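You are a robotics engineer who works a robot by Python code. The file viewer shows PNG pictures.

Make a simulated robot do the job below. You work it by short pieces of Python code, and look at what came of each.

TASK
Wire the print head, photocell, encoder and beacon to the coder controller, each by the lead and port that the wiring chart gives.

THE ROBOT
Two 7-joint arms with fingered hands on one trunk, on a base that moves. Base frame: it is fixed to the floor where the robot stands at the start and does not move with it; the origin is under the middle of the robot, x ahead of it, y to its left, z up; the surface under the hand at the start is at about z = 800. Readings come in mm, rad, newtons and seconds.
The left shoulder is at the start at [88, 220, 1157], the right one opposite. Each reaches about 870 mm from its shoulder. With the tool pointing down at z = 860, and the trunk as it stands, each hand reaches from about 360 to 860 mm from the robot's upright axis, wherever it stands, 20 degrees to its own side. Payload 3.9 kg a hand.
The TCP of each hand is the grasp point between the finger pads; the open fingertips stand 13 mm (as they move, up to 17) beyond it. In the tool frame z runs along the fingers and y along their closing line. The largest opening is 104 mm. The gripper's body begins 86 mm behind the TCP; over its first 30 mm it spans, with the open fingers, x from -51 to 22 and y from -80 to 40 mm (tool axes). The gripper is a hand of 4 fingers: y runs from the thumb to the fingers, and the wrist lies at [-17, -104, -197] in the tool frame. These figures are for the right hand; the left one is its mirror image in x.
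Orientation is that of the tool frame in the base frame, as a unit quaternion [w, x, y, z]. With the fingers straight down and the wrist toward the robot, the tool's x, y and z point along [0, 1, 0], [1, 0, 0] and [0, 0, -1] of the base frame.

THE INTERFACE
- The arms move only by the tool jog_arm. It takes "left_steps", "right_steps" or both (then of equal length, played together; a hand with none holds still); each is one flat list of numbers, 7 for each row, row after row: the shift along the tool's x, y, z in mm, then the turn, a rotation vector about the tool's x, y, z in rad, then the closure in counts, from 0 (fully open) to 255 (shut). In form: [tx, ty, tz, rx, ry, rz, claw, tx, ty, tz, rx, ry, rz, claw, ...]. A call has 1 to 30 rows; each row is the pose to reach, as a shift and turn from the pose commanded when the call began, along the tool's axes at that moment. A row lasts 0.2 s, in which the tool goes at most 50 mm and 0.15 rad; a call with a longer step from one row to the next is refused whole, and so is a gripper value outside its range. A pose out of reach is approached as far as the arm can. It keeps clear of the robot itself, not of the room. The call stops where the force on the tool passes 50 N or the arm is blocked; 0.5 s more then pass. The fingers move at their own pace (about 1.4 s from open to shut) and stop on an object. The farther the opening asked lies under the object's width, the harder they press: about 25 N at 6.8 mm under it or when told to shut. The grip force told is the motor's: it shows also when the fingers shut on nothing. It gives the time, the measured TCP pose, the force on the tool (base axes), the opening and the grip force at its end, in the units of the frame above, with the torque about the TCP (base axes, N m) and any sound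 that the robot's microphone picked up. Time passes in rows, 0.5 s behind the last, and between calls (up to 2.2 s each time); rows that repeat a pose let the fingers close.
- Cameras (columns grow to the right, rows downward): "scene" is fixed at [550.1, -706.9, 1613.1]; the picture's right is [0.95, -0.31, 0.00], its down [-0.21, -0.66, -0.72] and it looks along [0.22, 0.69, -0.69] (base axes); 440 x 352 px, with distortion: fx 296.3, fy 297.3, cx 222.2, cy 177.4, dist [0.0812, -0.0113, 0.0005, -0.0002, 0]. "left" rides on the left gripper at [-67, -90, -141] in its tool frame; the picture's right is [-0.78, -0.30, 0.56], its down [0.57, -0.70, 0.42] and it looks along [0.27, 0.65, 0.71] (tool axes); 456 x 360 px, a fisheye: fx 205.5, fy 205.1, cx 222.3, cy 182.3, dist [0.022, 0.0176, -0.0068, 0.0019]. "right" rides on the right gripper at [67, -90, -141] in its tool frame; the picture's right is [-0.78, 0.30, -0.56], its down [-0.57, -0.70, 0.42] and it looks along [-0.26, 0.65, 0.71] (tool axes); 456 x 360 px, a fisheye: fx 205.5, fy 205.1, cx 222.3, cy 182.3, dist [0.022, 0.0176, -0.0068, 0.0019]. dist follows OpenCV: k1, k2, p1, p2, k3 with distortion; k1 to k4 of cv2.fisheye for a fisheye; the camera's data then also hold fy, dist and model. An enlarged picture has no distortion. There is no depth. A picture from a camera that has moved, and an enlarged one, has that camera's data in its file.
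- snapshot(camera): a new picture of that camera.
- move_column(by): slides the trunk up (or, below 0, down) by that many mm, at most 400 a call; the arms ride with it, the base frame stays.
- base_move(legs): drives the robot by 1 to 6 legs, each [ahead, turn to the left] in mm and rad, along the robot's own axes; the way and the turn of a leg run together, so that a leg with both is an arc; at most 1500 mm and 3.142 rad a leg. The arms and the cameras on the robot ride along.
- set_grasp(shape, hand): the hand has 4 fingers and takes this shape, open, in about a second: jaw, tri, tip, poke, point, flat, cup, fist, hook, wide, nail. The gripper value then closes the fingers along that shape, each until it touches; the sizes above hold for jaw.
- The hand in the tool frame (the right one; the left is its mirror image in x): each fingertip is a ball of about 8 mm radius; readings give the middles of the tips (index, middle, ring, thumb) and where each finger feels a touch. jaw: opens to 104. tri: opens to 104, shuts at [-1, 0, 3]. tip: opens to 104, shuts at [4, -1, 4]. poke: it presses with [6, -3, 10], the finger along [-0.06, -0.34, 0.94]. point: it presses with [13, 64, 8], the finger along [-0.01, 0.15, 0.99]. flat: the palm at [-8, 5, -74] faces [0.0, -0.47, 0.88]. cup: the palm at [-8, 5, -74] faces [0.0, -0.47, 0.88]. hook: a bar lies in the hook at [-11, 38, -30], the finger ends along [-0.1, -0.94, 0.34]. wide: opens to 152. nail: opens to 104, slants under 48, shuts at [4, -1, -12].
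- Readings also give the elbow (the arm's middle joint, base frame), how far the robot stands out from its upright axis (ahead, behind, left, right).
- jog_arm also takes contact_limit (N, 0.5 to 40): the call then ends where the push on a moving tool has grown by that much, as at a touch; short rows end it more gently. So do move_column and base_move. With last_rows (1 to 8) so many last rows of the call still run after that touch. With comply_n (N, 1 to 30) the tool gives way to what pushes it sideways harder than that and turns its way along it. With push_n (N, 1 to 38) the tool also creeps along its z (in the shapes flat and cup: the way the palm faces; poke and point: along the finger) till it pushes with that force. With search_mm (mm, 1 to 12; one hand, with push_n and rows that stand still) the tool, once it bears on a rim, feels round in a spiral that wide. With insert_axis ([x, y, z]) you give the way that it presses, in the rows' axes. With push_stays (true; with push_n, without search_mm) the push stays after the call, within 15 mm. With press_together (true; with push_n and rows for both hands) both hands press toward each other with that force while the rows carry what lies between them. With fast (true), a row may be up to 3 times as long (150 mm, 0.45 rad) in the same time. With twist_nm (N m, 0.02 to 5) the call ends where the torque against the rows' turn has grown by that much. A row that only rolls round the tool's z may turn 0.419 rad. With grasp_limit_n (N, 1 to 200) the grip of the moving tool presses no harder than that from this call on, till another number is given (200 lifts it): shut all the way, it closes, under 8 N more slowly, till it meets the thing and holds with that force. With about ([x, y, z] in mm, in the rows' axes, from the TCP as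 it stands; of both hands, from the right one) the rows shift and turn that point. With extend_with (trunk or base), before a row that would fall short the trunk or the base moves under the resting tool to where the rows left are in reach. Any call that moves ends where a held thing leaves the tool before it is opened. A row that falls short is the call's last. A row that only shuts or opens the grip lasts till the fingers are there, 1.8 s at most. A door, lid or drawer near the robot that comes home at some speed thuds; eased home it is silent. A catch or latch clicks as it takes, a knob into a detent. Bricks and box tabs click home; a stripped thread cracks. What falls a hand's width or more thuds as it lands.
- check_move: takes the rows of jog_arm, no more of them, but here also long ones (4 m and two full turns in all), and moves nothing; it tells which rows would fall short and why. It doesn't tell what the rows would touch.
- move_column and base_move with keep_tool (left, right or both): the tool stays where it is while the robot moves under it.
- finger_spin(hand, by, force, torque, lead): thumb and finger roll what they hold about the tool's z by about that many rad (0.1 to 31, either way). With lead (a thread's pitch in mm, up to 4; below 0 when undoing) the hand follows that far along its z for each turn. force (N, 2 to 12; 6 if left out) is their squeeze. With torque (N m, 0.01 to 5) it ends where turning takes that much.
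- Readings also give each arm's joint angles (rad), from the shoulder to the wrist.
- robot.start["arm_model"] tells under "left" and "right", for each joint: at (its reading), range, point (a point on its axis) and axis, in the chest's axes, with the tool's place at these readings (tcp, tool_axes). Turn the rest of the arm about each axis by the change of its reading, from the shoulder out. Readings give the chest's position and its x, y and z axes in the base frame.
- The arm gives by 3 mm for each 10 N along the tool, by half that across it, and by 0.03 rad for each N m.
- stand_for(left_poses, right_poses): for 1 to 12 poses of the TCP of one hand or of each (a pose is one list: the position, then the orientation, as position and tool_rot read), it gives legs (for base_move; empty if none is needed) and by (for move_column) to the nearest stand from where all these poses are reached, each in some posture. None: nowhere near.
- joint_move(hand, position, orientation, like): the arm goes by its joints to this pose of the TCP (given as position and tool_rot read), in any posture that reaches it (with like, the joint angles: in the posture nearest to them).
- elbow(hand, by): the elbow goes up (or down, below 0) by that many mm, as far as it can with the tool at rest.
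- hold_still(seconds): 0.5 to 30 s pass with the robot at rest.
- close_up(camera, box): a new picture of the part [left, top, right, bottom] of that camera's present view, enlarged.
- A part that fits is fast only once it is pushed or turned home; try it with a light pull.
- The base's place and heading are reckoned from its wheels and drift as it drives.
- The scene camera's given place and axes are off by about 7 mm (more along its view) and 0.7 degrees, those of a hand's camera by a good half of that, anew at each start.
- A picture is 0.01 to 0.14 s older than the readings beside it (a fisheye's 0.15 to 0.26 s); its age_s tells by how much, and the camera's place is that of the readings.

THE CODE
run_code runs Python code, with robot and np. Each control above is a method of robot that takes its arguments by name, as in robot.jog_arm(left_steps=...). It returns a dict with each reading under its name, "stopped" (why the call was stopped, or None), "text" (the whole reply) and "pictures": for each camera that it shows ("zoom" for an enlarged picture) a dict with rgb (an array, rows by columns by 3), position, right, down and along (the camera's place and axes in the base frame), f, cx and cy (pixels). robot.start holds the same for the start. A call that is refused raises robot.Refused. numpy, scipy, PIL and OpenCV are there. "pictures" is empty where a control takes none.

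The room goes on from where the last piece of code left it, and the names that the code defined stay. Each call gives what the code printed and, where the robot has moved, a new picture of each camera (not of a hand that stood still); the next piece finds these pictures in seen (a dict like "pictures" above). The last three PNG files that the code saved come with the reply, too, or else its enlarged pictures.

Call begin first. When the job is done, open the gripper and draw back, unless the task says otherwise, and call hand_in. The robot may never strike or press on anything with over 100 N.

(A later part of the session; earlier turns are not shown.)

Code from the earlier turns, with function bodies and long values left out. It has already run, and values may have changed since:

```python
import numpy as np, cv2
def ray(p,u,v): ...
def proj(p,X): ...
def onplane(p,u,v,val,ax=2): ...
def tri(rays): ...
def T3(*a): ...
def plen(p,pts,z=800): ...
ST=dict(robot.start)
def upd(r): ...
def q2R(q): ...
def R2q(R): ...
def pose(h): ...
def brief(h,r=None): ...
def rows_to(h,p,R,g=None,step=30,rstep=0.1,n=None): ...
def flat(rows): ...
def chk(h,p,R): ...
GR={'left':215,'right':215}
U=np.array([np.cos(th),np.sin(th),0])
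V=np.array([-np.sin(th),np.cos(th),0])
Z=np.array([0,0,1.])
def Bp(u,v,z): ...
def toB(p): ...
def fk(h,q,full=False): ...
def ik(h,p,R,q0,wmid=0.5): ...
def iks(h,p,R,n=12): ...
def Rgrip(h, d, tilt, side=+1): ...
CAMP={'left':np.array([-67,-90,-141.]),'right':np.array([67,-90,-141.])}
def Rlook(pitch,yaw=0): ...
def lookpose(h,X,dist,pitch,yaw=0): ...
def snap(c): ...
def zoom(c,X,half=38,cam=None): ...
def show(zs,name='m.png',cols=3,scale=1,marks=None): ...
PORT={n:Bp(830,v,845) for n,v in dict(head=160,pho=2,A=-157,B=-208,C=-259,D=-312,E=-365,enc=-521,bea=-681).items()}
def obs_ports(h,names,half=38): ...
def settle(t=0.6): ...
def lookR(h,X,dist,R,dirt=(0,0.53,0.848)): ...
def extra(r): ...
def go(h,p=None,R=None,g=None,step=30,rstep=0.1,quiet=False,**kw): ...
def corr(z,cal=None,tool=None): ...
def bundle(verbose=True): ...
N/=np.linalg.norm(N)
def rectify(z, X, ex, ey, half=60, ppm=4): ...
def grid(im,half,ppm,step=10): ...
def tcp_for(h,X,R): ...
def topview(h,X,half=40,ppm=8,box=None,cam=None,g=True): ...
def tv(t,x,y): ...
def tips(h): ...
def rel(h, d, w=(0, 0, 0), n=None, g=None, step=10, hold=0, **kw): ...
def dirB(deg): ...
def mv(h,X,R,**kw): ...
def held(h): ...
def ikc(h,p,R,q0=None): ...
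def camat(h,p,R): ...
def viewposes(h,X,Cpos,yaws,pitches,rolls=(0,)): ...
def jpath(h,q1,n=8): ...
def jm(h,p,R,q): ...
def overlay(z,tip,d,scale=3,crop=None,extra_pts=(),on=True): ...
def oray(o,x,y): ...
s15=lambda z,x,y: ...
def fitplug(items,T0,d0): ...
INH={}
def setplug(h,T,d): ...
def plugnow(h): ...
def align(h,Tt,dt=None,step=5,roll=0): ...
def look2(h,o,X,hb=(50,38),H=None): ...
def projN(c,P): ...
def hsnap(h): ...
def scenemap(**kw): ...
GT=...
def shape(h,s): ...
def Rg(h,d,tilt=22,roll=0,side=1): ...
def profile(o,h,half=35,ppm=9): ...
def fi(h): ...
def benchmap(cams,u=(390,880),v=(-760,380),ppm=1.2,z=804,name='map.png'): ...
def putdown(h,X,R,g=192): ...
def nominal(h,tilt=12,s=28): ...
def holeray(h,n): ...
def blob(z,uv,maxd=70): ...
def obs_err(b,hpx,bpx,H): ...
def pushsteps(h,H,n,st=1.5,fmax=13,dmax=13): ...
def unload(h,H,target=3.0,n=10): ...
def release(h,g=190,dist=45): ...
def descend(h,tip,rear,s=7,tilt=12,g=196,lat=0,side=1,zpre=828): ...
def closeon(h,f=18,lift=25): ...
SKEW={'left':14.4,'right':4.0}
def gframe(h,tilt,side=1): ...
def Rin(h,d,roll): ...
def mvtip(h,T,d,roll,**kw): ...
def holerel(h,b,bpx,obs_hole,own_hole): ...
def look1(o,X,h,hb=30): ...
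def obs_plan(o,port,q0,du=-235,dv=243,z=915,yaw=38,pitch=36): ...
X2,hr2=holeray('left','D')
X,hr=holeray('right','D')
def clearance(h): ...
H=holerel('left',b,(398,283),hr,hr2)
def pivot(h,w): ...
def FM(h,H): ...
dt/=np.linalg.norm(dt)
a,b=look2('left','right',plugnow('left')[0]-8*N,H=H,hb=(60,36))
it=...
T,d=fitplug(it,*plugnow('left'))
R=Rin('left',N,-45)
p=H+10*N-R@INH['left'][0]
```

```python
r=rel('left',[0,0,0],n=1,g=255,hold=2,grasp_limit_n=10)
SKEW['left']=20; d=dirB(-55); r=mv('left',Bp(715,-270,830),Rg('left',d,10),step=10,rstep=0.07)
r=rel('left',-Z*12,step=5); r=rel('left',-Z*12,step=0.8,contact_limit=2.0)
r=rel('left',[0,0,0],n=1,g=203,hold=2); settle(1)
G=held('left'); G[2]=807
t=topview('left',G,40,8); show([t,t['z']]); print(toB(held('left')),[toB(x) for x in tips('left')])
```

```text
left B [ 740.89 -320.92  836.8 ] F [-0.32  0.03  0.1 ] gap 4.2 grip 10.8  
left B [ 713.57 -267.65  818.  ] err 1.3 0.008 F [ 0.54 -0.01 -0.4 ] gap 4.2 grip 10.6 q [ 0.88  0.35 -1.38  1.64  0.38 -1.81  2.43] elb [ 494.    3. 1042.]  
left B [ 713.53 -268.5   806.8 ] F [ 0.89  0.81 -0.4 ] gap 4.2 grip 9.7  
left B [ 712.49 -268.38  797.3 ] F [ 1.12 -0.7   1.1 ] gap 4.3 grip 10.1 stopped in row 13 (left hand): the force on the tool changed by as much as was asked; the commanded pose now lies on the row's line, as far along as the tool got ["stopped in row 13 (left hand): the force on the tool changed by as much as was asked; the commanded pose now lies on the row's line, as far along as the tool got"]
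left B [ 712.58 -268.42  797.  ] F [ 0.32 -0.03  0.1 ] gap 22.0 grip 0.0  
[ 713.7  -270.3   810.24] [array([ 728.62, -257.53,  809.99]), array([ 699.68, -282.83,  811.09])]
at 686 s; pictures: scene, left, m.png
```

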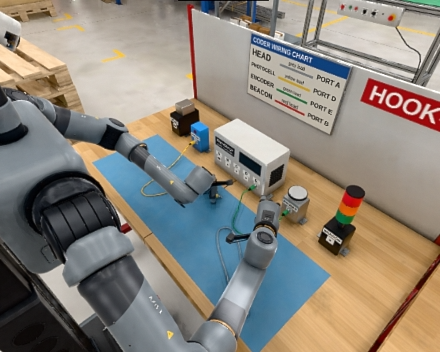

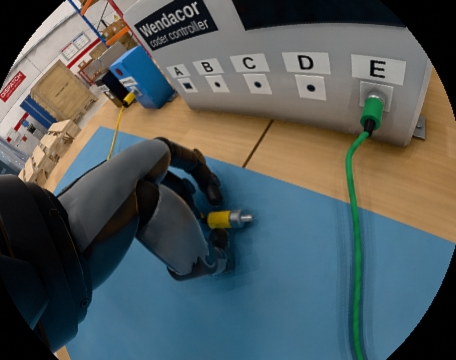

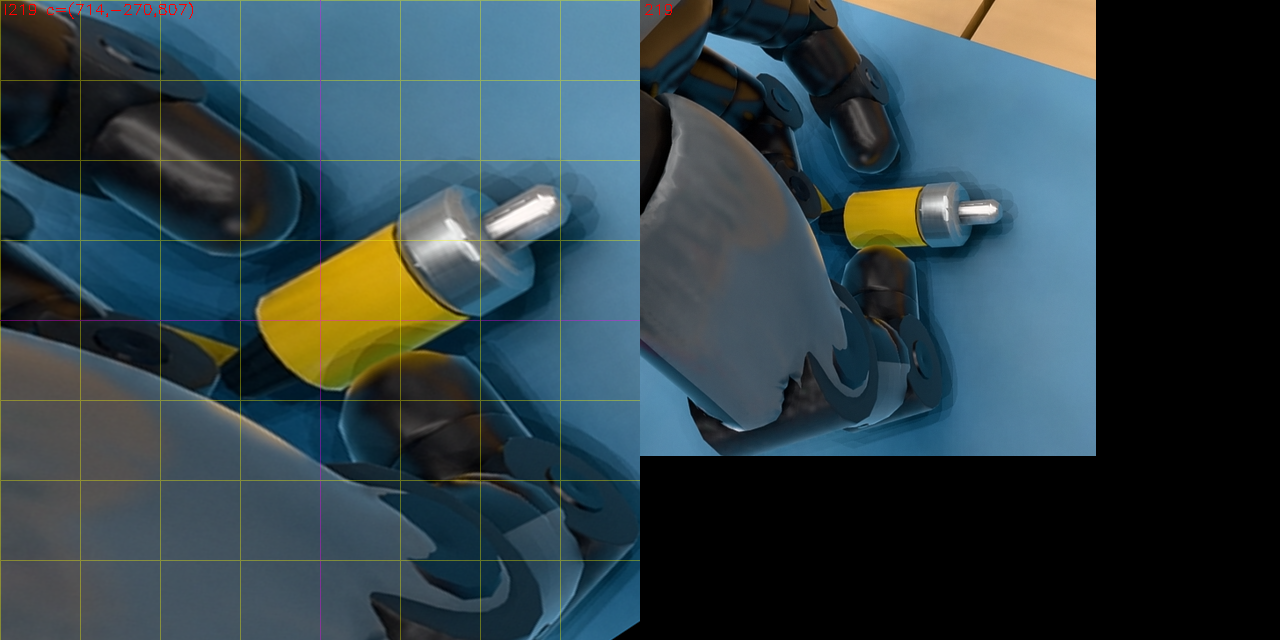

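```python
tip=tv(t,563,197); rear=tv(t,296,347); d=(tip-rear)/np.linalg.norm(tip-rear); G=rear+6.8*d; G[2]=811
SKEW['left']=3
r=mv('left',G,Rg('left',d,16,-4),step=3,rstep=0.04); settle(1)
e=G-held('left'); e[2]=0; r=rel('left',e,n=1,hold=1)
r=rel('left',-Z*6,step=0.6,contact_limit=3); settle(); print([toB(x) for x in tips('left')],toB(ST['left_mean force']),ST['left_touch'])
G[2]=807; t=topview('left',G,40,8); show([t,t['z']]); print(toB(held('left')-G))
```

```text
left B [ 713.22 -272.5   798.1 ] err 0.8 0.001 F [-0.08  0.58 -0.1 ] gap 21.8 grip 0.0 q [ 0.87  0.54 -1.49  1.77  0.25 -1.42  2.27] elb [ 488.   57. 1057.]  
left B [ 714.6 -273.1  797.1] F [ 0.03 -1.21 -0.5 ] gap 21.8 grip 0.0  
left B [ 714.42 -271.49  795.2 ] F [0.56 0.3  0.9 ] gap 21.1 grip 0.1 stopped in row 9 (left hand): the force on the tool changed by as much as was asked; the commanded pose now lies on the row's line, as far along as the tool got ["stopped in row 9 (left hand): the force on the tool changed by as much as was asked; the commanded pose now lies on the row's line, as far along as the tool got"]
[array([ 732.51, -265.79,  807.94]), array([ 698.06, -280.13,  808.74])] [-0.09  0.8   2.25] [None, None, None, [4.3, -11.4, -4.6]]
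[0.82 0.91 1.7 ]
at 692 s; pictures: scene, left, m.png
```

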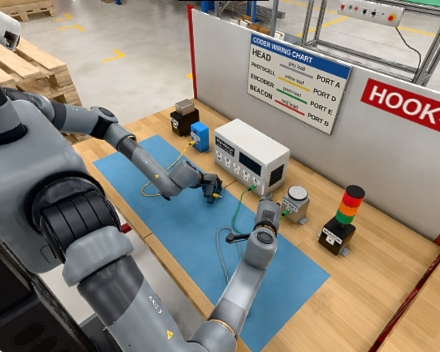

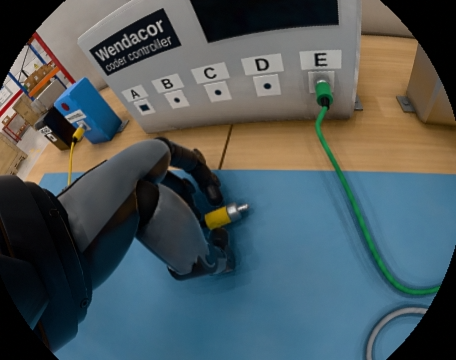

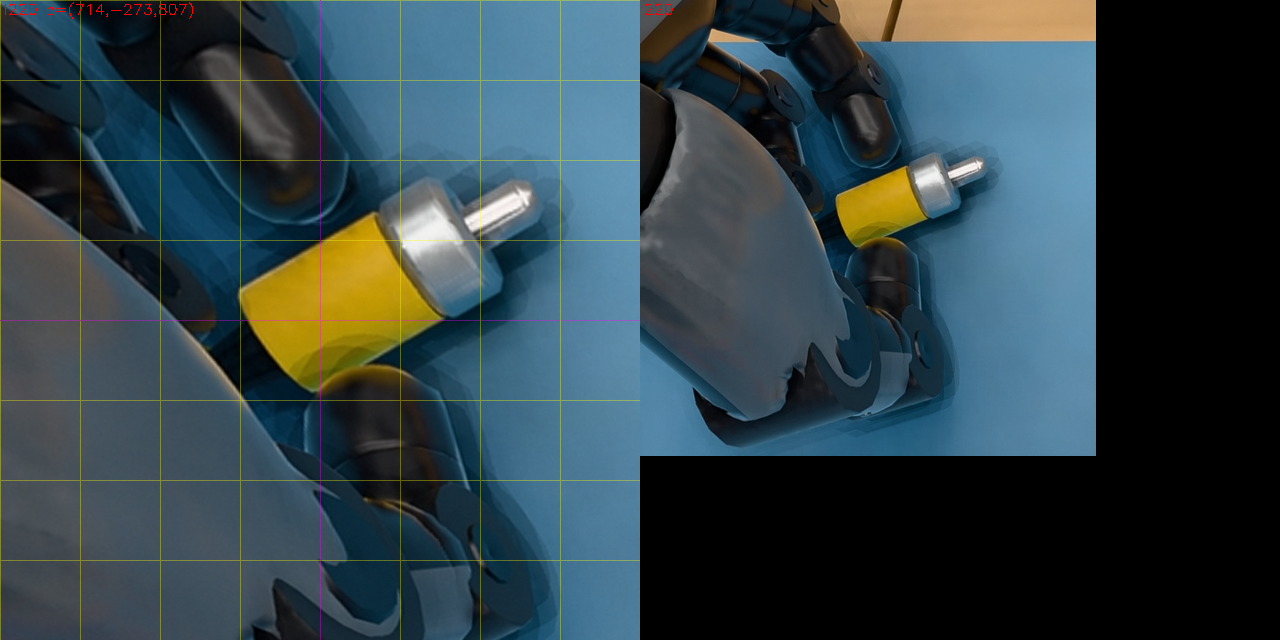

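```python
def closeon2(h,f=15):
    F=toB(ST[h+'_mean force'])[2]
    if F>1.2: r=rel(h,Z*min(1.0,(F-0.8)*0.35),n=1,hold=2); print(toB(ST[h+'_mean force']))
    r=rel(h,[0,0,0],n=1,g=255,hold=3,grasp_limit_n=5); fi(h); z1=zoom(h,held(h),45)
    r=rel(h,Z*4,n=6,hold=1); r=rel(h,Z*14,n=6,hold=2)
    for ff in (10,f): r=rel(h,[0,0,0],n=1,g=255,hold=3,grasp_limit_n=ff)
    fi(h); return [z1,zoom(h,held(h),45)]
zs=closeon2('left',14); show(zs,scale=1.2)
```

```text
left B [ 714.64 -271.48  795.2 ] F [0.34 0.29 1.1 ] gap 22.4 grip 0.1  
[0.32 0.27 0.92]
left B [ 714.69 -271.61  795.1 ] F [-0.04  0.67  0.7 ] gap 9.0 grip 4.7  
   tips [-8.3, 8.9, -12.0] [-0.9, -15.8, -13.8] touch [[-6.7, 4.4, -12.1], None, None, [-2.7, -9.0, -13.2]]
left B [ 713.85 -272.56  799.7 ] F [ 0.11 -0.26 -0.6 ] gap 9.0 grip 5.0  
left B [ 715.52 -271.2   813.3 ] F [ 0.7  -0.41  0.2 ] gap 9.0 grip 5.2  
left B [ 715.52 -271.2   813.2 ] F [ 0.11  0.5  -0.3 ] gap 7.3 grip 10.1  
left B [ 715.52 -271.2   813.2 ] F [ 0.18  0.68 -0.1 ] gap 5.2 grip 13.8  
   tips [-7.4, 7.9, -11.1] [1.9, -13.5, -13.2] touch [[-6.0, 3.1, -11.2], None, None, [-0.1, -9.8, -11.4]]
at 701 s; pictures: scene, left, m.png
```

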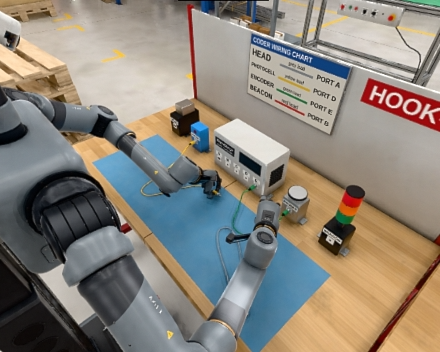

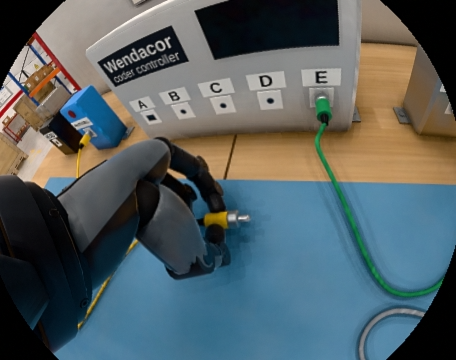

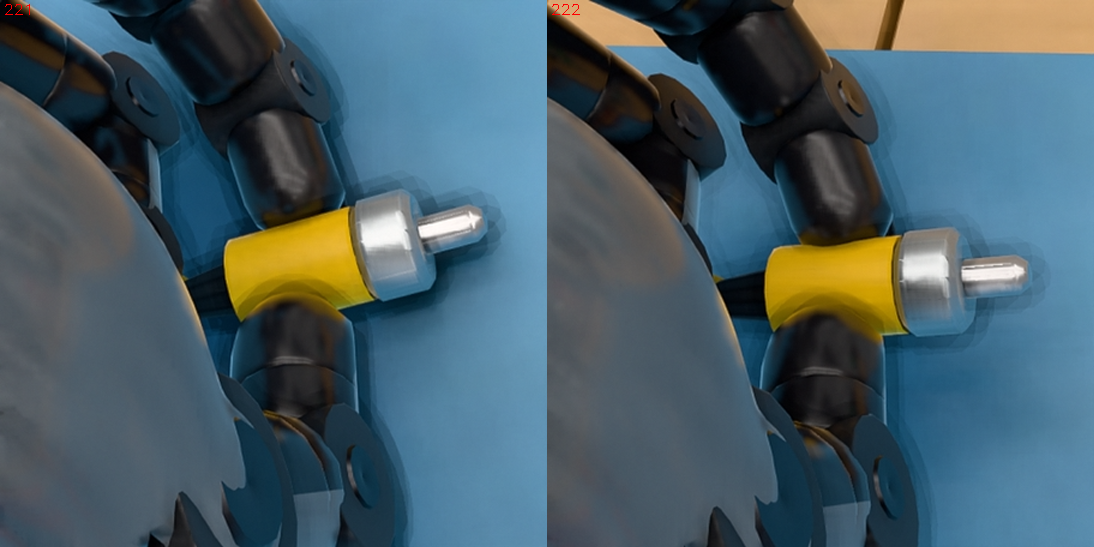

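```python
dt=np.array([-0.885,-0.38,0.27]); dt/=np.linalg.norm(dt); INH['left']=(np.array([-3.0,-3.5,-11.0])+30.5*dt,dt)
r=rel('left',Z*25,step=10)
r=mvtip('left',H-45*N,N,-45,step=10,rstep=0.07); settle(1); fi('left')
a,b=look2('left','right',plugnow('left')[0]-8*N,H=H,hb=(60,36))
```

```text
left B [ 715.05 -273.07  839.5 ] F [-0.17 -0.91 -0.2 ] gap 4.8 grip 13.8  
left B [ 758.75 -318.34  839.1 ] err 1.0 0.007 F [ 0.24 -0.21 -0.7 ] gap 4.7 grip 14.1 q [ 0.69  0.22 -0.78  1.49  0.81 -1.59  3.02] elb [ 463.  -17. 1010.]  
   tips [-7.7, 7.7, -12.7] [2.2, -14.4, -13.9] touch [[-5.9, 2.7, -11.5], None, None, [1.1, -8.5, -11.6]]
at 711 s; pictures: scene, left, m.png
```

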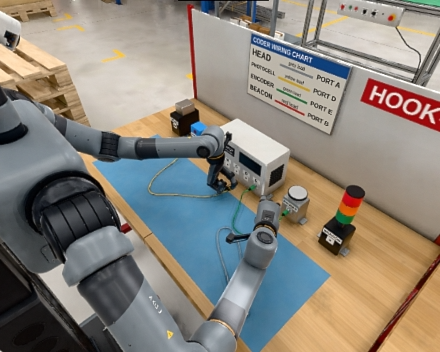

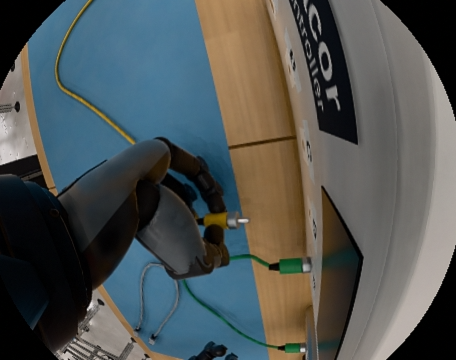

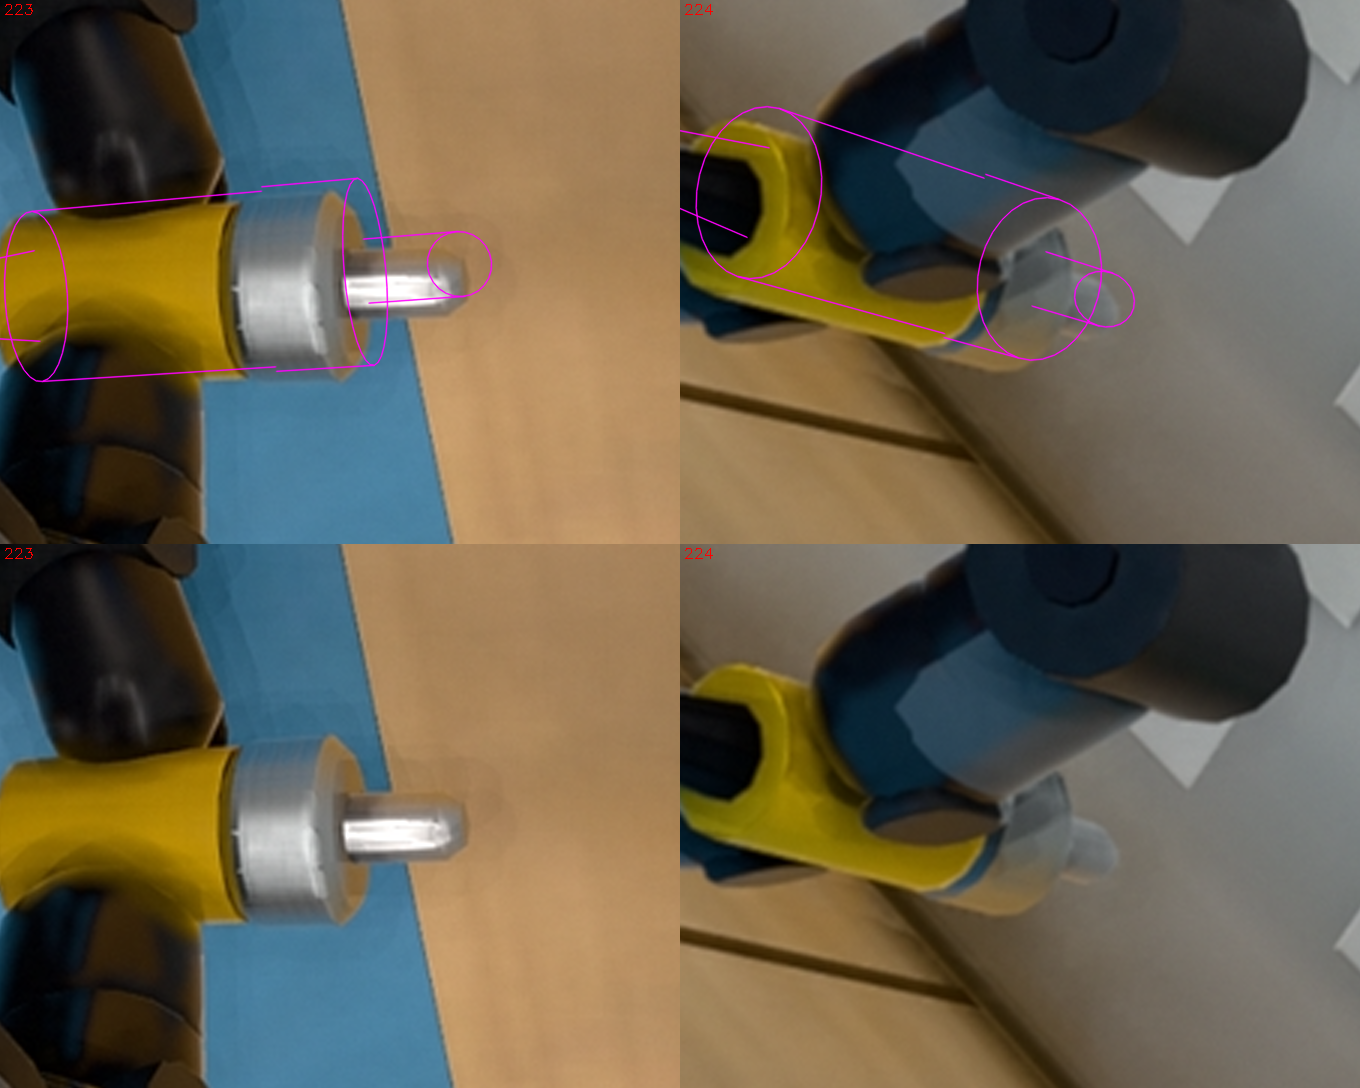

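```python
it=[(a,'p',2.5,434,281),(a,'e','col',290,195),(a,'e','col',300,382),(a,'e','body',225,204),(a,'e','body',25,215),(a,'e','body',238,378),(a,'e','body',205,380),(a,'e','pin',400,249),(a,'e','pin',400,316),
    (b,'p',2.5,409,308),(b,'e','body',40,295),(b,'e','body',220,341),(b,'e','col',290,365),(b,'e','body',70,121),(b,'e','body',115,135),(b,'p',38,52,206)]
T,d=fitplug(it,*plugnow('left')); setplug('left',T,d); print(INH['left'],clearance('left'))
H=holerel('left',b,(409,308),hr,hr2)
r=upd(robot.elbow(hand='left',by=-40)); print(r['left_joint angles'],toB(r['left_elbow'])); settle()
r=align('left',H-9*N,step=10,roll=-5)
a,b=look2('left','right',H-12*N,H=H,hb=(60,36))
```

```text
tip [ 788.19 -312.83  847.76] yaw -0.9 pitch 1.0 res [-0.   -0.    0.    0.07  0.12  0.02  0.1   0.    0.07  0.11  0.1   0.13 -0.    0.14  0.07  0.02  0.17  0.03  0.06  0.08 -0.05 -0.07 -0.01  0.03
  0.06]
(array([-27.22, -14.71,  -1.83]), array([-0.87, -0.4 ,  0.27])) {'ip': -0.8, 'mcp': -1.1}
e -3.26 hole [ 834.42 -310.89  850.58]
[0.571, -0.014, -0.541, 1.428, 0.506, -1.719, 2.824] [428.41 -71.66 981.9 ]
left B [ 795.56 -317.48  842.5 ] F [-0.13 -0.05  0.  ] gap 4.6 grip 14.2  
 tip-target [-0.72  0.56 -0.45] dir [-0.    0.31  0.01] q [ 0.67 -0.02 -0.45  1.27  0.59 -1.65  2.77]
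at 715 s; pictures: scene, left, m.png
```

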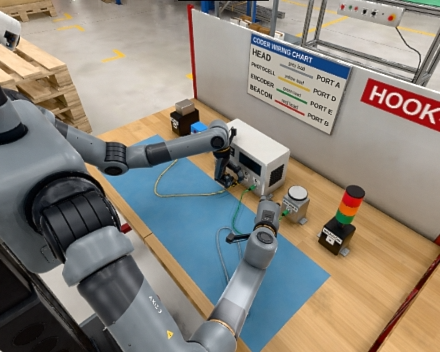

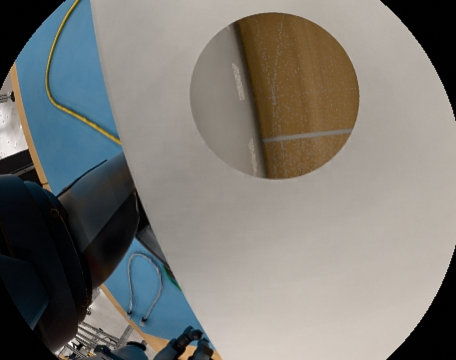

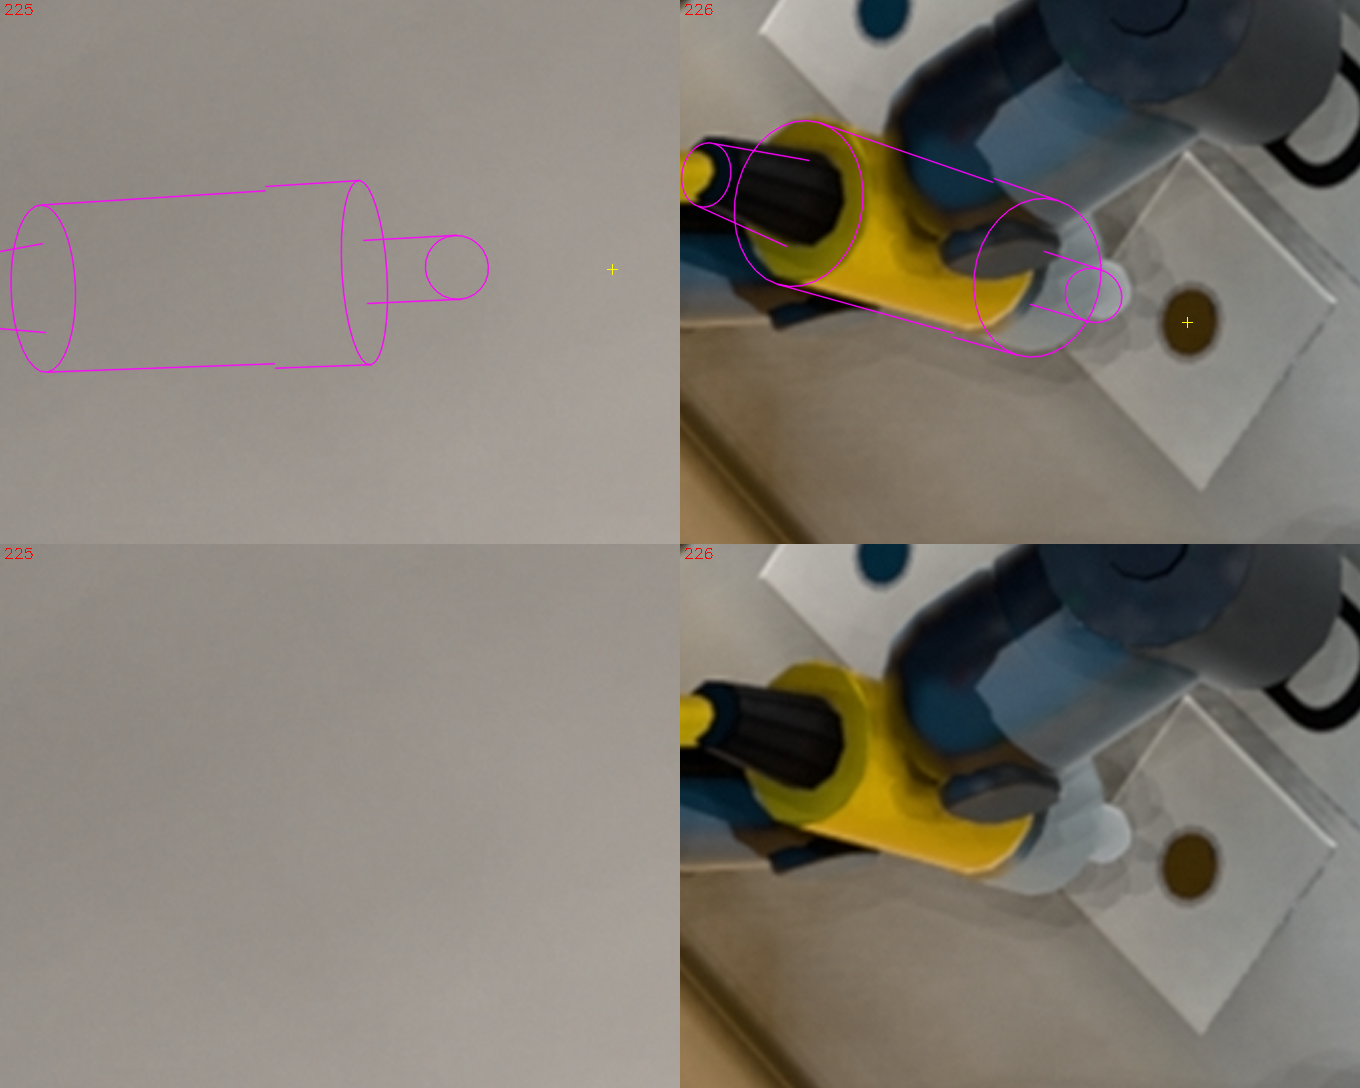

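```python
p,R=pose('left'); print('cam',toB(p+R@CAMP['left']))
e=obs_err(b,(509,321),(422,289),H)
r=rel('left',-e+3*N,step=3,hold=2); settle(); print(toB(plugnow('left')[0]-H))
r=rel('left',N*11,step=0.6,contact_limit=2); settle(0.5); print('tip-H',toB(plugnow('left')[0]-H),toB(ST['left_mean force']))
b=look1('right',H-5*N,'left')
def push2(h,H,n,st=1.5,fmax=13,dmax=13,mmax=160):
    for i in range(n):
        p0,R0=pose(h); F=np.array(ST[h+'_mean force']); Fl=F-N*(F@N); dl=Fl*0.3 if np.linalg.norm(Fl)>1.0 else 0*Fl
        dd=R0.T@(N*st+dl)
        r=upd(robot.jog_arm(**{h+'_steps':flat([list(dd*k)+[0,0,0,GR[h]] for k in(0.5,1,1,1,1)])})); F=np.array(r[h+'_mean force']); dep=toB(plugnow(h)[0]-H)
        M=1000*(np.array(r[h+'_wrist_torque'])+np.cross((pose(h)[0]-H)/1000,F))
        print('tip-H',dep,'F',toB(F),'M',toB(M).round(),'gap',r[h+'_finger_gap'],'grip',r[h+'_grip_force'],r['stopped'] or '',extra(r) or '')
        if r['stopped'] or -F@N>fmax or dep[0]>dmax or extra(r) or np.linalg.norm(M)>mmax: break
    return r
```

```text
cam [ 851.   -222.8   985.24]
offset 0.40 along [-0.    0.4   0.92]  ball centre 12.3 mm before the hole if in line
left B [ 798.15 -317.28  841.9 ] F [-0.09  0.04 -0.5 ] gap 4.6 grip 14.3  
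[-7.22  0.74 -0.85]
left B [ 807.54 -316.95  842.1 ] F [0.71 0.89 0.  ] gap 4.6 grip 14.1 stopped in row 18 (left hand): the force on the tool changed by as much as was asked; the commanded pose now lies on the row's line, as far along as the tool got ["stopped in row 18 (left hand): the force on the tool changed by as much as was asked; the commanded pose now lies on the row's line, as far along as the tool got"]
tip-H [ 2.24  0.88 -0.79] [-0.36  0.35 -0.12]
at 722 s; pictures: scene, left, m.png
```

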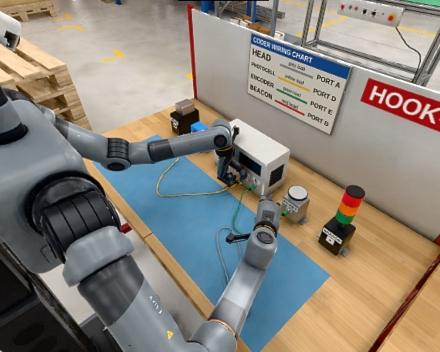

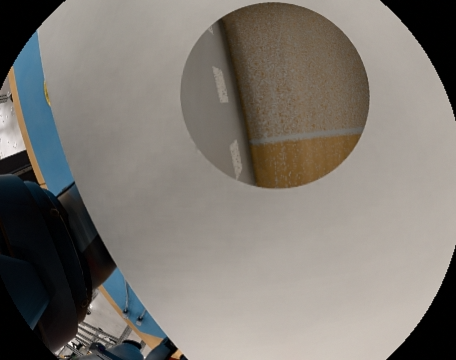

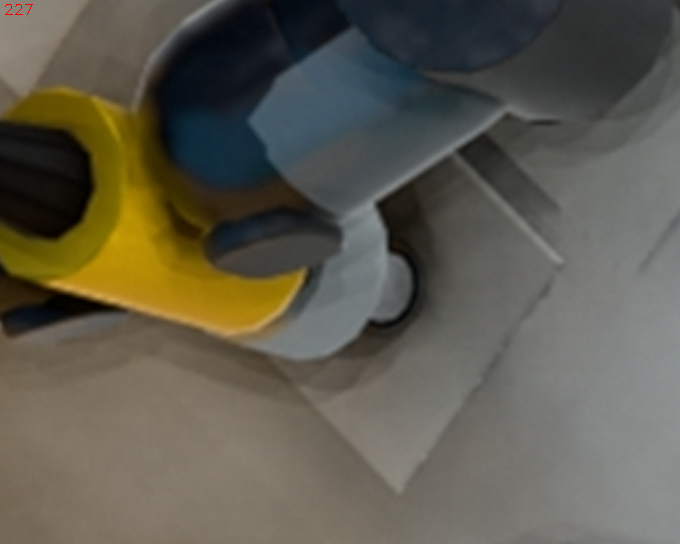

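```python
r=push2('left',H,3,fmax=5.5)
r=rel('left',[0,0,0],n=1,g=255,hold=3,grasp_limit_n=21)
r=push2('left',H,10,fmax=19,dmax=14)
fi('left'); b=look1('right',H-5*N+8*Z,'left',40)
```

```text
tip-H [ 2.74  0.77 -1.19] F [-2.56  0.54 -0.56] M [-36.   6.  10.] gap 4.6 grip 14.4  
tip-H [ 4.63 -0.91 -1.99] F [-4.73  0.69 -1.1 ] M [ 22. -16. -35.] gap 4.6 grip 14.0  
tip-H [ 5.13 -1.01 -0.49] F [-5.06  0.87 -0.65] M [ 1. -1. 28.] gap 4.6 grip 13.9  
left B [ 810.51 -318.66  842.1 ] F [-5.75  1.05 -0.2 ] gap 3.7 grip 20.6  
tip-H [ 5.81  0.33 -1.59] F [-5.95  0.92 -0.59] M [ 5. 24. -1.] gap 3.7 grip 21.0  
tip-H [ 6.43  1.49 -2.56] F [-6.91  0.96 -1.2 ] M [32.  4. 30.] gap 3.7 grip 20.8  
tip-H [ 8.4   1.52 -1.86] F [-9.36  1.32 -1.06] M [12. 27. 21.] gap 3.6 grip 20.8  
tip-H [ 8.1   2.61 -1.39] F [-11.3    1.31  -0.89] M [12. -0. 22.] gap 3.6 grip 20.7  
tip-H [ 8.62  2.68 -1.49] F [-13.01   1.29  -0.95] M [-6. 22. 67.] gap 3.6 grip 20.8  
tip-H [10.09  1.29 -3.49] F [-16.1    1.9   -0.92] M [28. 64. 32.] gap 3.5 grip 20.9  
tip-H [10.51  1.95 -2.68] F [-17.73   0.08  -0.38] M [-16.  32.  80.] gap 3.5 grip 21.1  
tip-H [10.74  1.77 -3.19] F [-19.     0.69  -0.62] M [40. 85. 88.] gap 3.3 grip 20.8  
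tip-H [12.17  1.78 -3.78] F [-20.51   0.5   -0.29] M [30. 79. 75.] gap 3.2 grip 21.1  
   tips [-7.7, 7.7, -12.7] [5.9, -11.3, -14.5] touch [[-5.1, 4.6, -10.3], None, None, [3.3, -5.3, -12.0]]
at 737 s; pictures: scene, left, m.png
```

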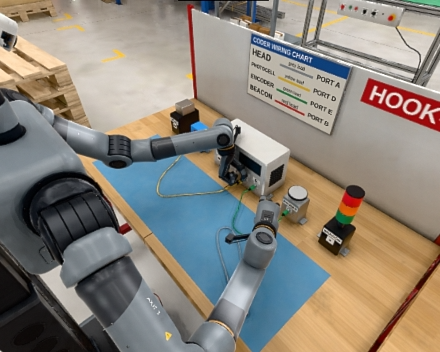

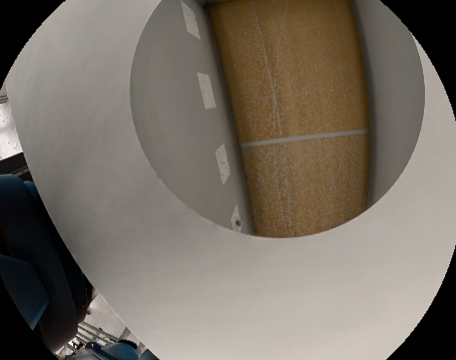

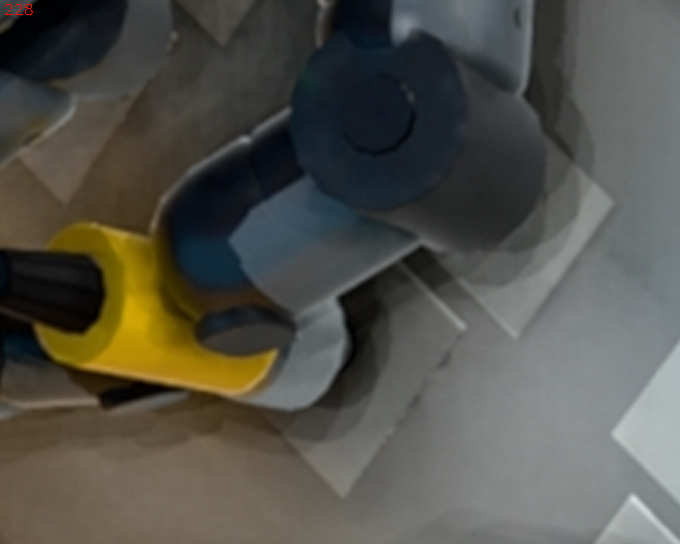

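```python
def nudge(h,H,dv):
    p0,R0=pose(h); dd=R0.T@dv
    r=upd(robot.jog_arm(**{h+'_steps':flat([list(dd*k)+[0,0,0,GR[h]] for k in(0.5,1,1,1,1)])})); F=np.array(r[h+'_mean force']); dep=toB(plugnow(h)[0]-H)
    M=1000*(np.array(r[h+'_wrist_torque'])+np.cross((pose(h)[0]-H)/1000,F))
    print('tip-H',dep,'F',toB(F),'M',toB(M).round(),'gap',r[h+'_finger_gap'],'grip',r[h+'_grip_force'],r['stopped'] or '',extra(r) or ''); return r
for i in range(3):
    r=nudge('left',H,-0.7*V+1.1*Z)
    if extra(r): break
fi('left'); b=look1('right',H-5*N+8*Z,'left',40)
```

```text
tip-H [12.26  1.77 -3.49] F [-20.5    1.61  -1.36] M [-8. 79. 36.] gap 3.2 grip 21.2  
tip-H [12.36  1.41 -1.35] F [-19.32   2.    -2.91] M [-7. 77. 86.] gap 3.4 grip 20.9  
tip-H [14.29  1.49 -1.82] F [-16.82   2.15  -2.47] M [-39.  78.  55.] gap 3.2 grip 20.7  
   tips [-8.3, 8.2, -12.7] [5.9, -11.3, -14.5] touch [[-5.2, 3.8, -11.1], None, None, [2.8, -6.1, -11.9]]
at 741 s; pictures: scene, m.png
```

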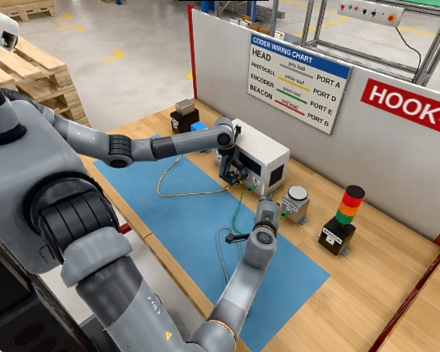

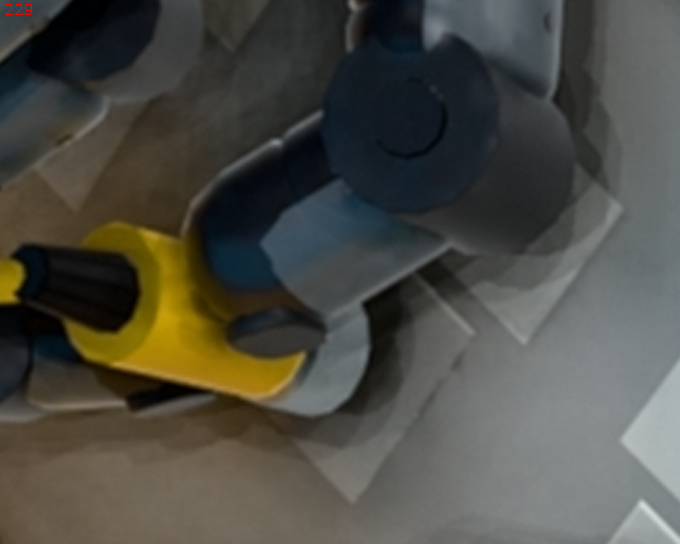

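```python
for i in range(3):
    r=nudge('left',H,1.0*N-0.3*V+0.3*Z)
    if extra(r) or -np.array(r['left_mean force'])@N>22: break
fi('left'); b=look1('right',H-5*N+8*Z,'left',40)
```

```text
tip-H [15.16  0.81 -0.84] F [-15.61   2.13  -2.56] M [-6. 81. 64.] gap 3.2 grip 21.3  ['heard: snap']
   tips [-8.3, 7.7, -11.0] [5.9, -11.3, -14.5] touch [[-5.1, 4.4, -11.3], None, None, [3.3, -6.5, -12.3]]
at 743 s; pictures: scene, m.png
```

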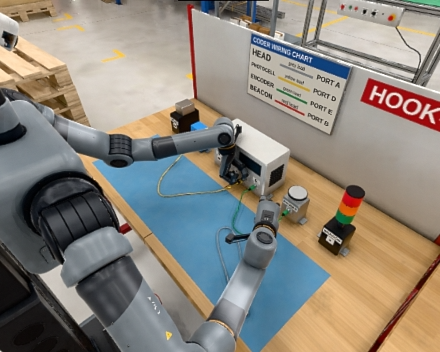

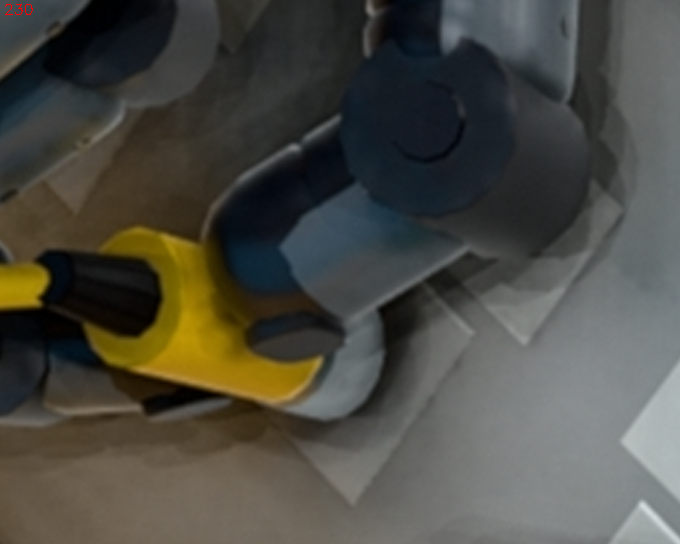

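```python
r=nudge('left',H,0.8*N)
unload('left',H,2.5,n=12)
r=rel('left',[0,0,0],n=1,g=255,hold=3,grasp_limit_n=3); print(toB(ST['left_mean force']))
r=rel('left',-N*2.5,n=3,g=208,hold=2); print(toB(ST['left_mean force']))
p,R=pose('left'); r=rel('left',-N*6,step=2,contact_limit=3,g=195)
r=rel('left',-R[:,2]*45-N*8,step=5,contact_limit=4); r=rel('left',-N*50+Z*50,step=15); settle()
z=zoom('right',H-15*N-20*V,40); show([z],scale=1.8)
```

```text
tip-H [15.51  0.54 -0.49] F [-18.61   2.17  -2.83] M [ 7. 69. 92.] gap 3.2 grip 21.1  
 back -2.0 tip-H [15.21  0.68 -0.44] F [-13.78   1.36  -1.55] 
 back -2.0 tip-H [14.72  0.36 -0.79] F [-9.51  2.15 -1.77] 
 back -2.0 tip-H [14.3   0.27 -0.81] F [-5.94  1.94 -1.76] 
 back -2.0 tip-H [13.6  -0.32  0.75] F [-1.96  1.04 -2.24] 
 back -1.1 tip-H [13.49 -0.26  1.11] F [-2.25  1.04 -2.36] 
 back -1.2 tip-H [13.23  1.36 -0.55] F [ 1.61  0.64 -1.44] 
 back -0.5 tip-H [13.16  1.14 -0.63] F [ 1.88  1.08 -1.22] 
left B [ 817.74 -317.52  844.7 ] F [-0.55  1.   -0.4 ] gap 2.8 grip 3.0  
[ 0.42  0.53 -0.51]
left B [ 814.26 -317.01  843.3 ] F [ 0.41 -0.07 -0.7 ] gap 21.0 grip 0.1  
[ 0.26 -0.12 -0.34]
left B [ 808.1  -318.18  843.8 ] F [ 0.17 -0.62 -0.3 ] gap 24.2 grip 0.0  
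left B [ 788.7  -284.51  871.2 ] F [-0.01  0.22  0.  ] gap 24.2 grip 0.0  
left B [ 738.24 -284.2   919.7 ] F [-0.7  -0.35  0.2 ] gap 24.2 grip 0.2
at 762 s; pictures: scene, left, m.png
```

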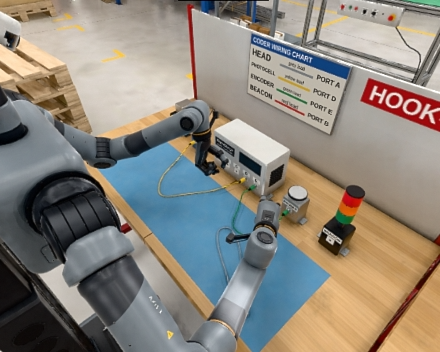

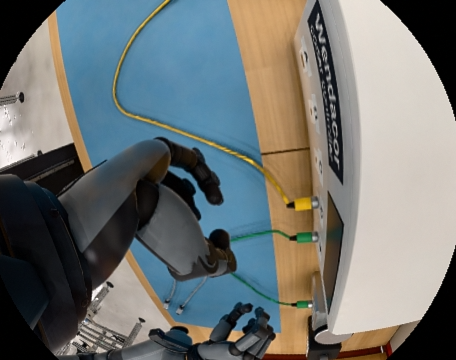

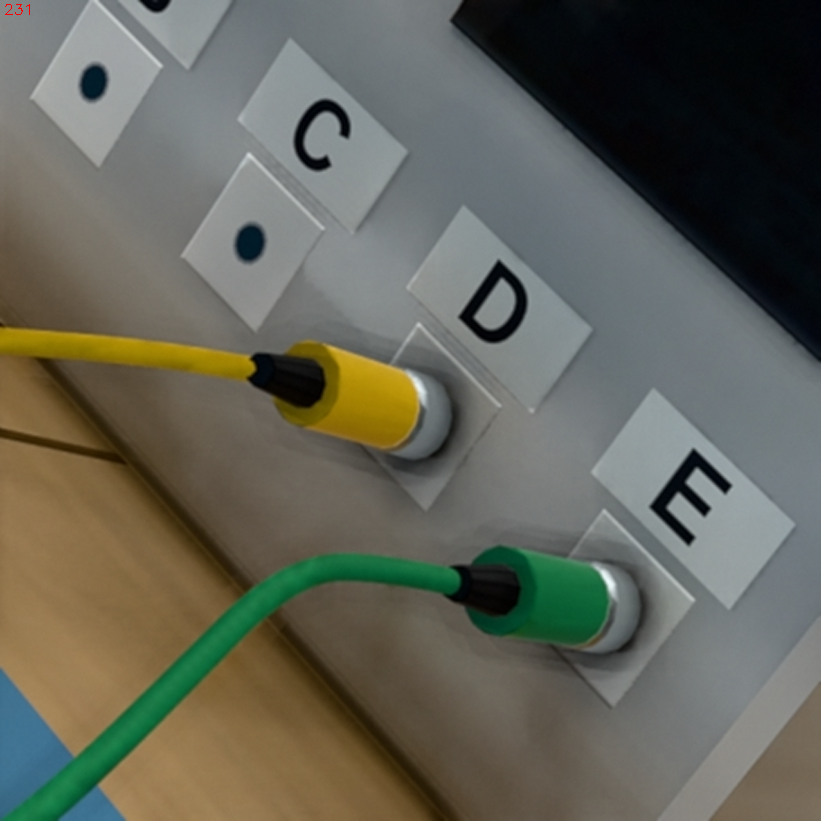

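```python
import inspect
for h in ['left','right']:
    p,R=pose(h); print(h, toB(p).round(1), R.round(2))
print(ST.keys())
```

```text
[[-0.39  0.92 -0.  ]
 [ 0.92  0.39 -0.  ]
 [ 0.    0.   -1.  ]] 'numpy.ndarray' object has no attribute '__name__'
left [ 738.4 -284.5  919.7] [[-0.62 -0.56  0.55]
 [-0.76  0.27 -0.59]
 [ 0.18 -0.78 -0.59]]
right [ 746.1 -491.8  869.3] [[-0.82  0.47  0.32]
 [ 0.57  0.68  0.46]
 [-0.    0.56 -0.83]]
dict_keys(['stopped', 'text', 'time_s', 'left_position', 'left_tool_rot', 'left_contact_force', 'left_wrist_torque', 'left_finger_gap', 'left_grip_force', 'left_shape', 'left_fingertips', 'left_joint angles', 'left_elbow', 'right_position', 'right_tool_rot', 'right_contact_force', 'right_wrist_torque', 'right_finger_gap', 'right_grip_force', 'right_shape', 'right_fingertips', 'right_joint angles', 'right_elbow', 'trunk travel left (down, up)', 'robot x, y, heading', 'stands out', 'chest position', 'chest axes', 'pictures', 'arm_model', 'left_mean force', 'right_mean force', "left joints allow a turn about the tool's z of", "right joints allow a turn about the tool's z of", 'right hand out of reach, approached as far as the arm can', 'left hand out of reach, approached as far as the arm can', 'stopped in row 8 (left hand)', 'left_touch', 'stopped in row 13 (left hand)', 'stopped in row 12 (left hand)', 'stopped in row 12 (right hand)', 'right_touch', 'stopped in row 15 (right hand)', 'stopped in row 14 (right hand)', 'heard', 'stopped in row 4 (right hand)', 'stopped in row 7 (left hand)', 'stopped in row 5 (left hand)', 'stopped in row 16 (left hand)', 'stopped in row 18 (left hand)', 'stopped in row 11 (left hand)', 'stopped in row 6 (left hand)', 'stopped in row 14 (left hand)', 'stopped in row 4 (left hand)', 'stopped in row 9 (left hand)'])
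at 762 s; pictures: none, as the robot has not moved
```

```python
s=robot.snapshot(camera='scene')
from PIL import Image
im=s['pictures']['scene']['rgb']
Image.fromarray(im).resize((1320,1056),Image.LANCZOS).save('s.png')
```

```text
at 762 s; pictures: s.png
```

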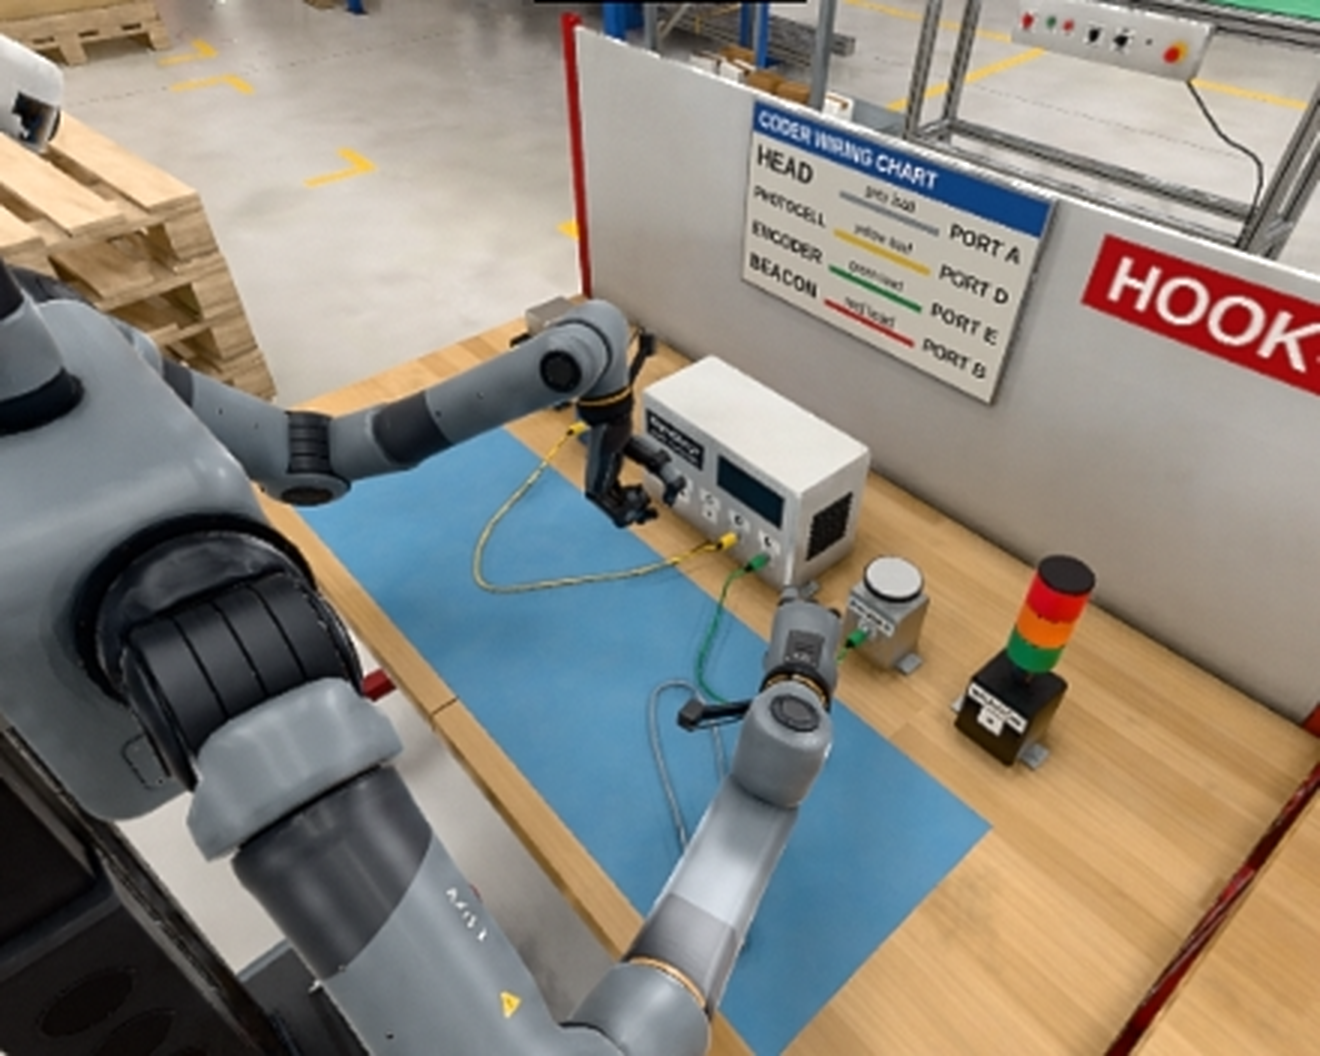

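```python
print(PORT, {k:toB(v).round(1) for k,v in PORT.items()}, INH)
```

```text
{'head': array([703.17, 475.95, 848.21]), 'pho': array([766.27, 328.87, 849.67]), 'A': array([828.97, 186.33, 850.05]), 'B': array([850.14, 138.92, 849.8 ]), 'C': array([871.13,  91.25, 849.85]), 'D': array([891.58,  43.35, 849.92]), 'E': array([911.63,  -4.57, 850.43]), 'enc': array([ 973.78, -146.05,  849.33]), 'bea': array([1038.7 , -292.87,  851.59])} {'head': array([833.8, 160.5, 848.2]), 'pho': array([833.9,   0.4, 849.7]), 'A': array([ 835.3, -155.3,  850. ]), 'B': array([ 836.1, -207.2,  849.8]), 'C': array([ 836.6, -259.3,  849.9]), 'D': array([ 836.6, -311.4,  849.9]), 'E': array([ 836.1, -363.3,  850.4]), 'enc': array([ 837.5, -517.9,  849.3]), 'bea': array([ 839.3, -678.4,  851.6])} {'left': (array([-27.22, -14.71,  -1.83]), array([-0.87, -0.4 ,  0.27])), 'right': (array([ 29.78, -10.57,  -3.48]), array([ 0.94, -0.28,  0.18]))}
at 762 s; pictures: none, as the robot has not moved
```

```python
r=rel('right',Z*110-U*30,step=20)
r=rel('left',Z*70-U*60,step=20)
for h in ['left','right']: print(toB(pose(h)[0]),ST[h+'_joint angles'],toB(ST[h+'_elbow']))
print(CAMP,GT,SKEW)
for pos,pitch,yaw in [((330,-720,980),0,45),((330,-720,980),-20,60),((300,-700,900),0,60),((300,-700,900),-20,70),((330,-620,980),-20,30),((330,-620,980),-20,0)]:
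    R=Rlook(pitch,yaw); p=Bp(*pos); c=camat('right',p,R)
    print(pos,pitch,yaw,'cam',toB(c['position']).round(),'px',proj(c,Bp(480,-200,0)).round(),ikc('right',p,R))
```

```text
right B [ 715.54 -490.99  979.6 ] F [-0.5  -0.66  0.9 ] gap 27.6 grip 0.0  
left B [ 709.02 -284.85  953.6 ] F [-0.3 -0.2 -0.3] gap 24.2 grip 0.0  ['left hand out of reach, approached as far as the arm can: row 3 (row 3: joint 6, 7 at its end (1 is at the shoulder); short by 11.0 mm and 0.0 rad)']
[ 709.02 -284.85  953.6 ] [0.522, 0.112, -0.469, 1.901, 0.714, -2.005, 3.021] [425.89 -31.85 975.3 ]
[ 715.62 -490.04  978.9 ] [-0.222, 1.372, -0.297, 2.096, -0.447, 0.003, 1.576] [ 258.43 -765.51 1146.1 ]
{'left': array([ -67.,  -90., -141.]), 'right': array([  67.,  -90., -141.])} {'tip': (array([ 4.05, -0.85,  3.2 ]), array([ 8.1, 30.6,  1.5])), 'nail': (array([  4.2,  -1.2, -12.7]), array([ 7.6, 29.5,  1.3]))} {'left': 3, 'right': 4.0}
(330, -720, 980) 0 45 cam [ 219. -736. 1121.] px [119. 177.] q [ 0.02  2.57 -1.75  2.21  0.49  1.11  0.24] err 36.6 margin 0.00 elbow [ 255. -665. 1441.]
(330, -720, 980) -20 60 cam [ 254. -718. 1143.] px [178. 132.] q [ 0.68  2.57 -1.75  2.14 -0.64  0.93  1.23] err 53.9 margin 0.00 elbow [ 170. -677. 1408.]
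(300, -700, 900) 0 60 cam [ 197. -744. 1041.] px [149. 182.] q [ 0.03  2.49 -1.78  2.32  0.42  0.85 -0.03] err 0.0 margin 0.08 elbow [ 254. -682. 1426.]
(300, -700, 900) -20 70 cam [ 225. -711. 1063.] px [200. 140.] q [ 0.31  2.57 -1.84  2.4  -0.22  0.45  0.47] err 12.3 margin 0.00 elbow [ 213. -668. 1433.]
(330, -620, 980) -20 30 cam [ 265. -580. 1143.] px [139. 139.] q [ 0.89  2.57 -1.67  2.5  -1.25  0.8   2.53] err 72.8 margin 0.00 elbow [ 152. -684. 1389.]
(330, -620, 980) -20 0 cam [ 294. -553. 1143.] px [100. 152.] q [ 0.77  2.57 -1.62  2.47 -1.27  0.68  3.  ] err 81.9 margin 0.00 elbow [ 164. -680. 1402.]
at 765 s; pictures: scene, right, left
```

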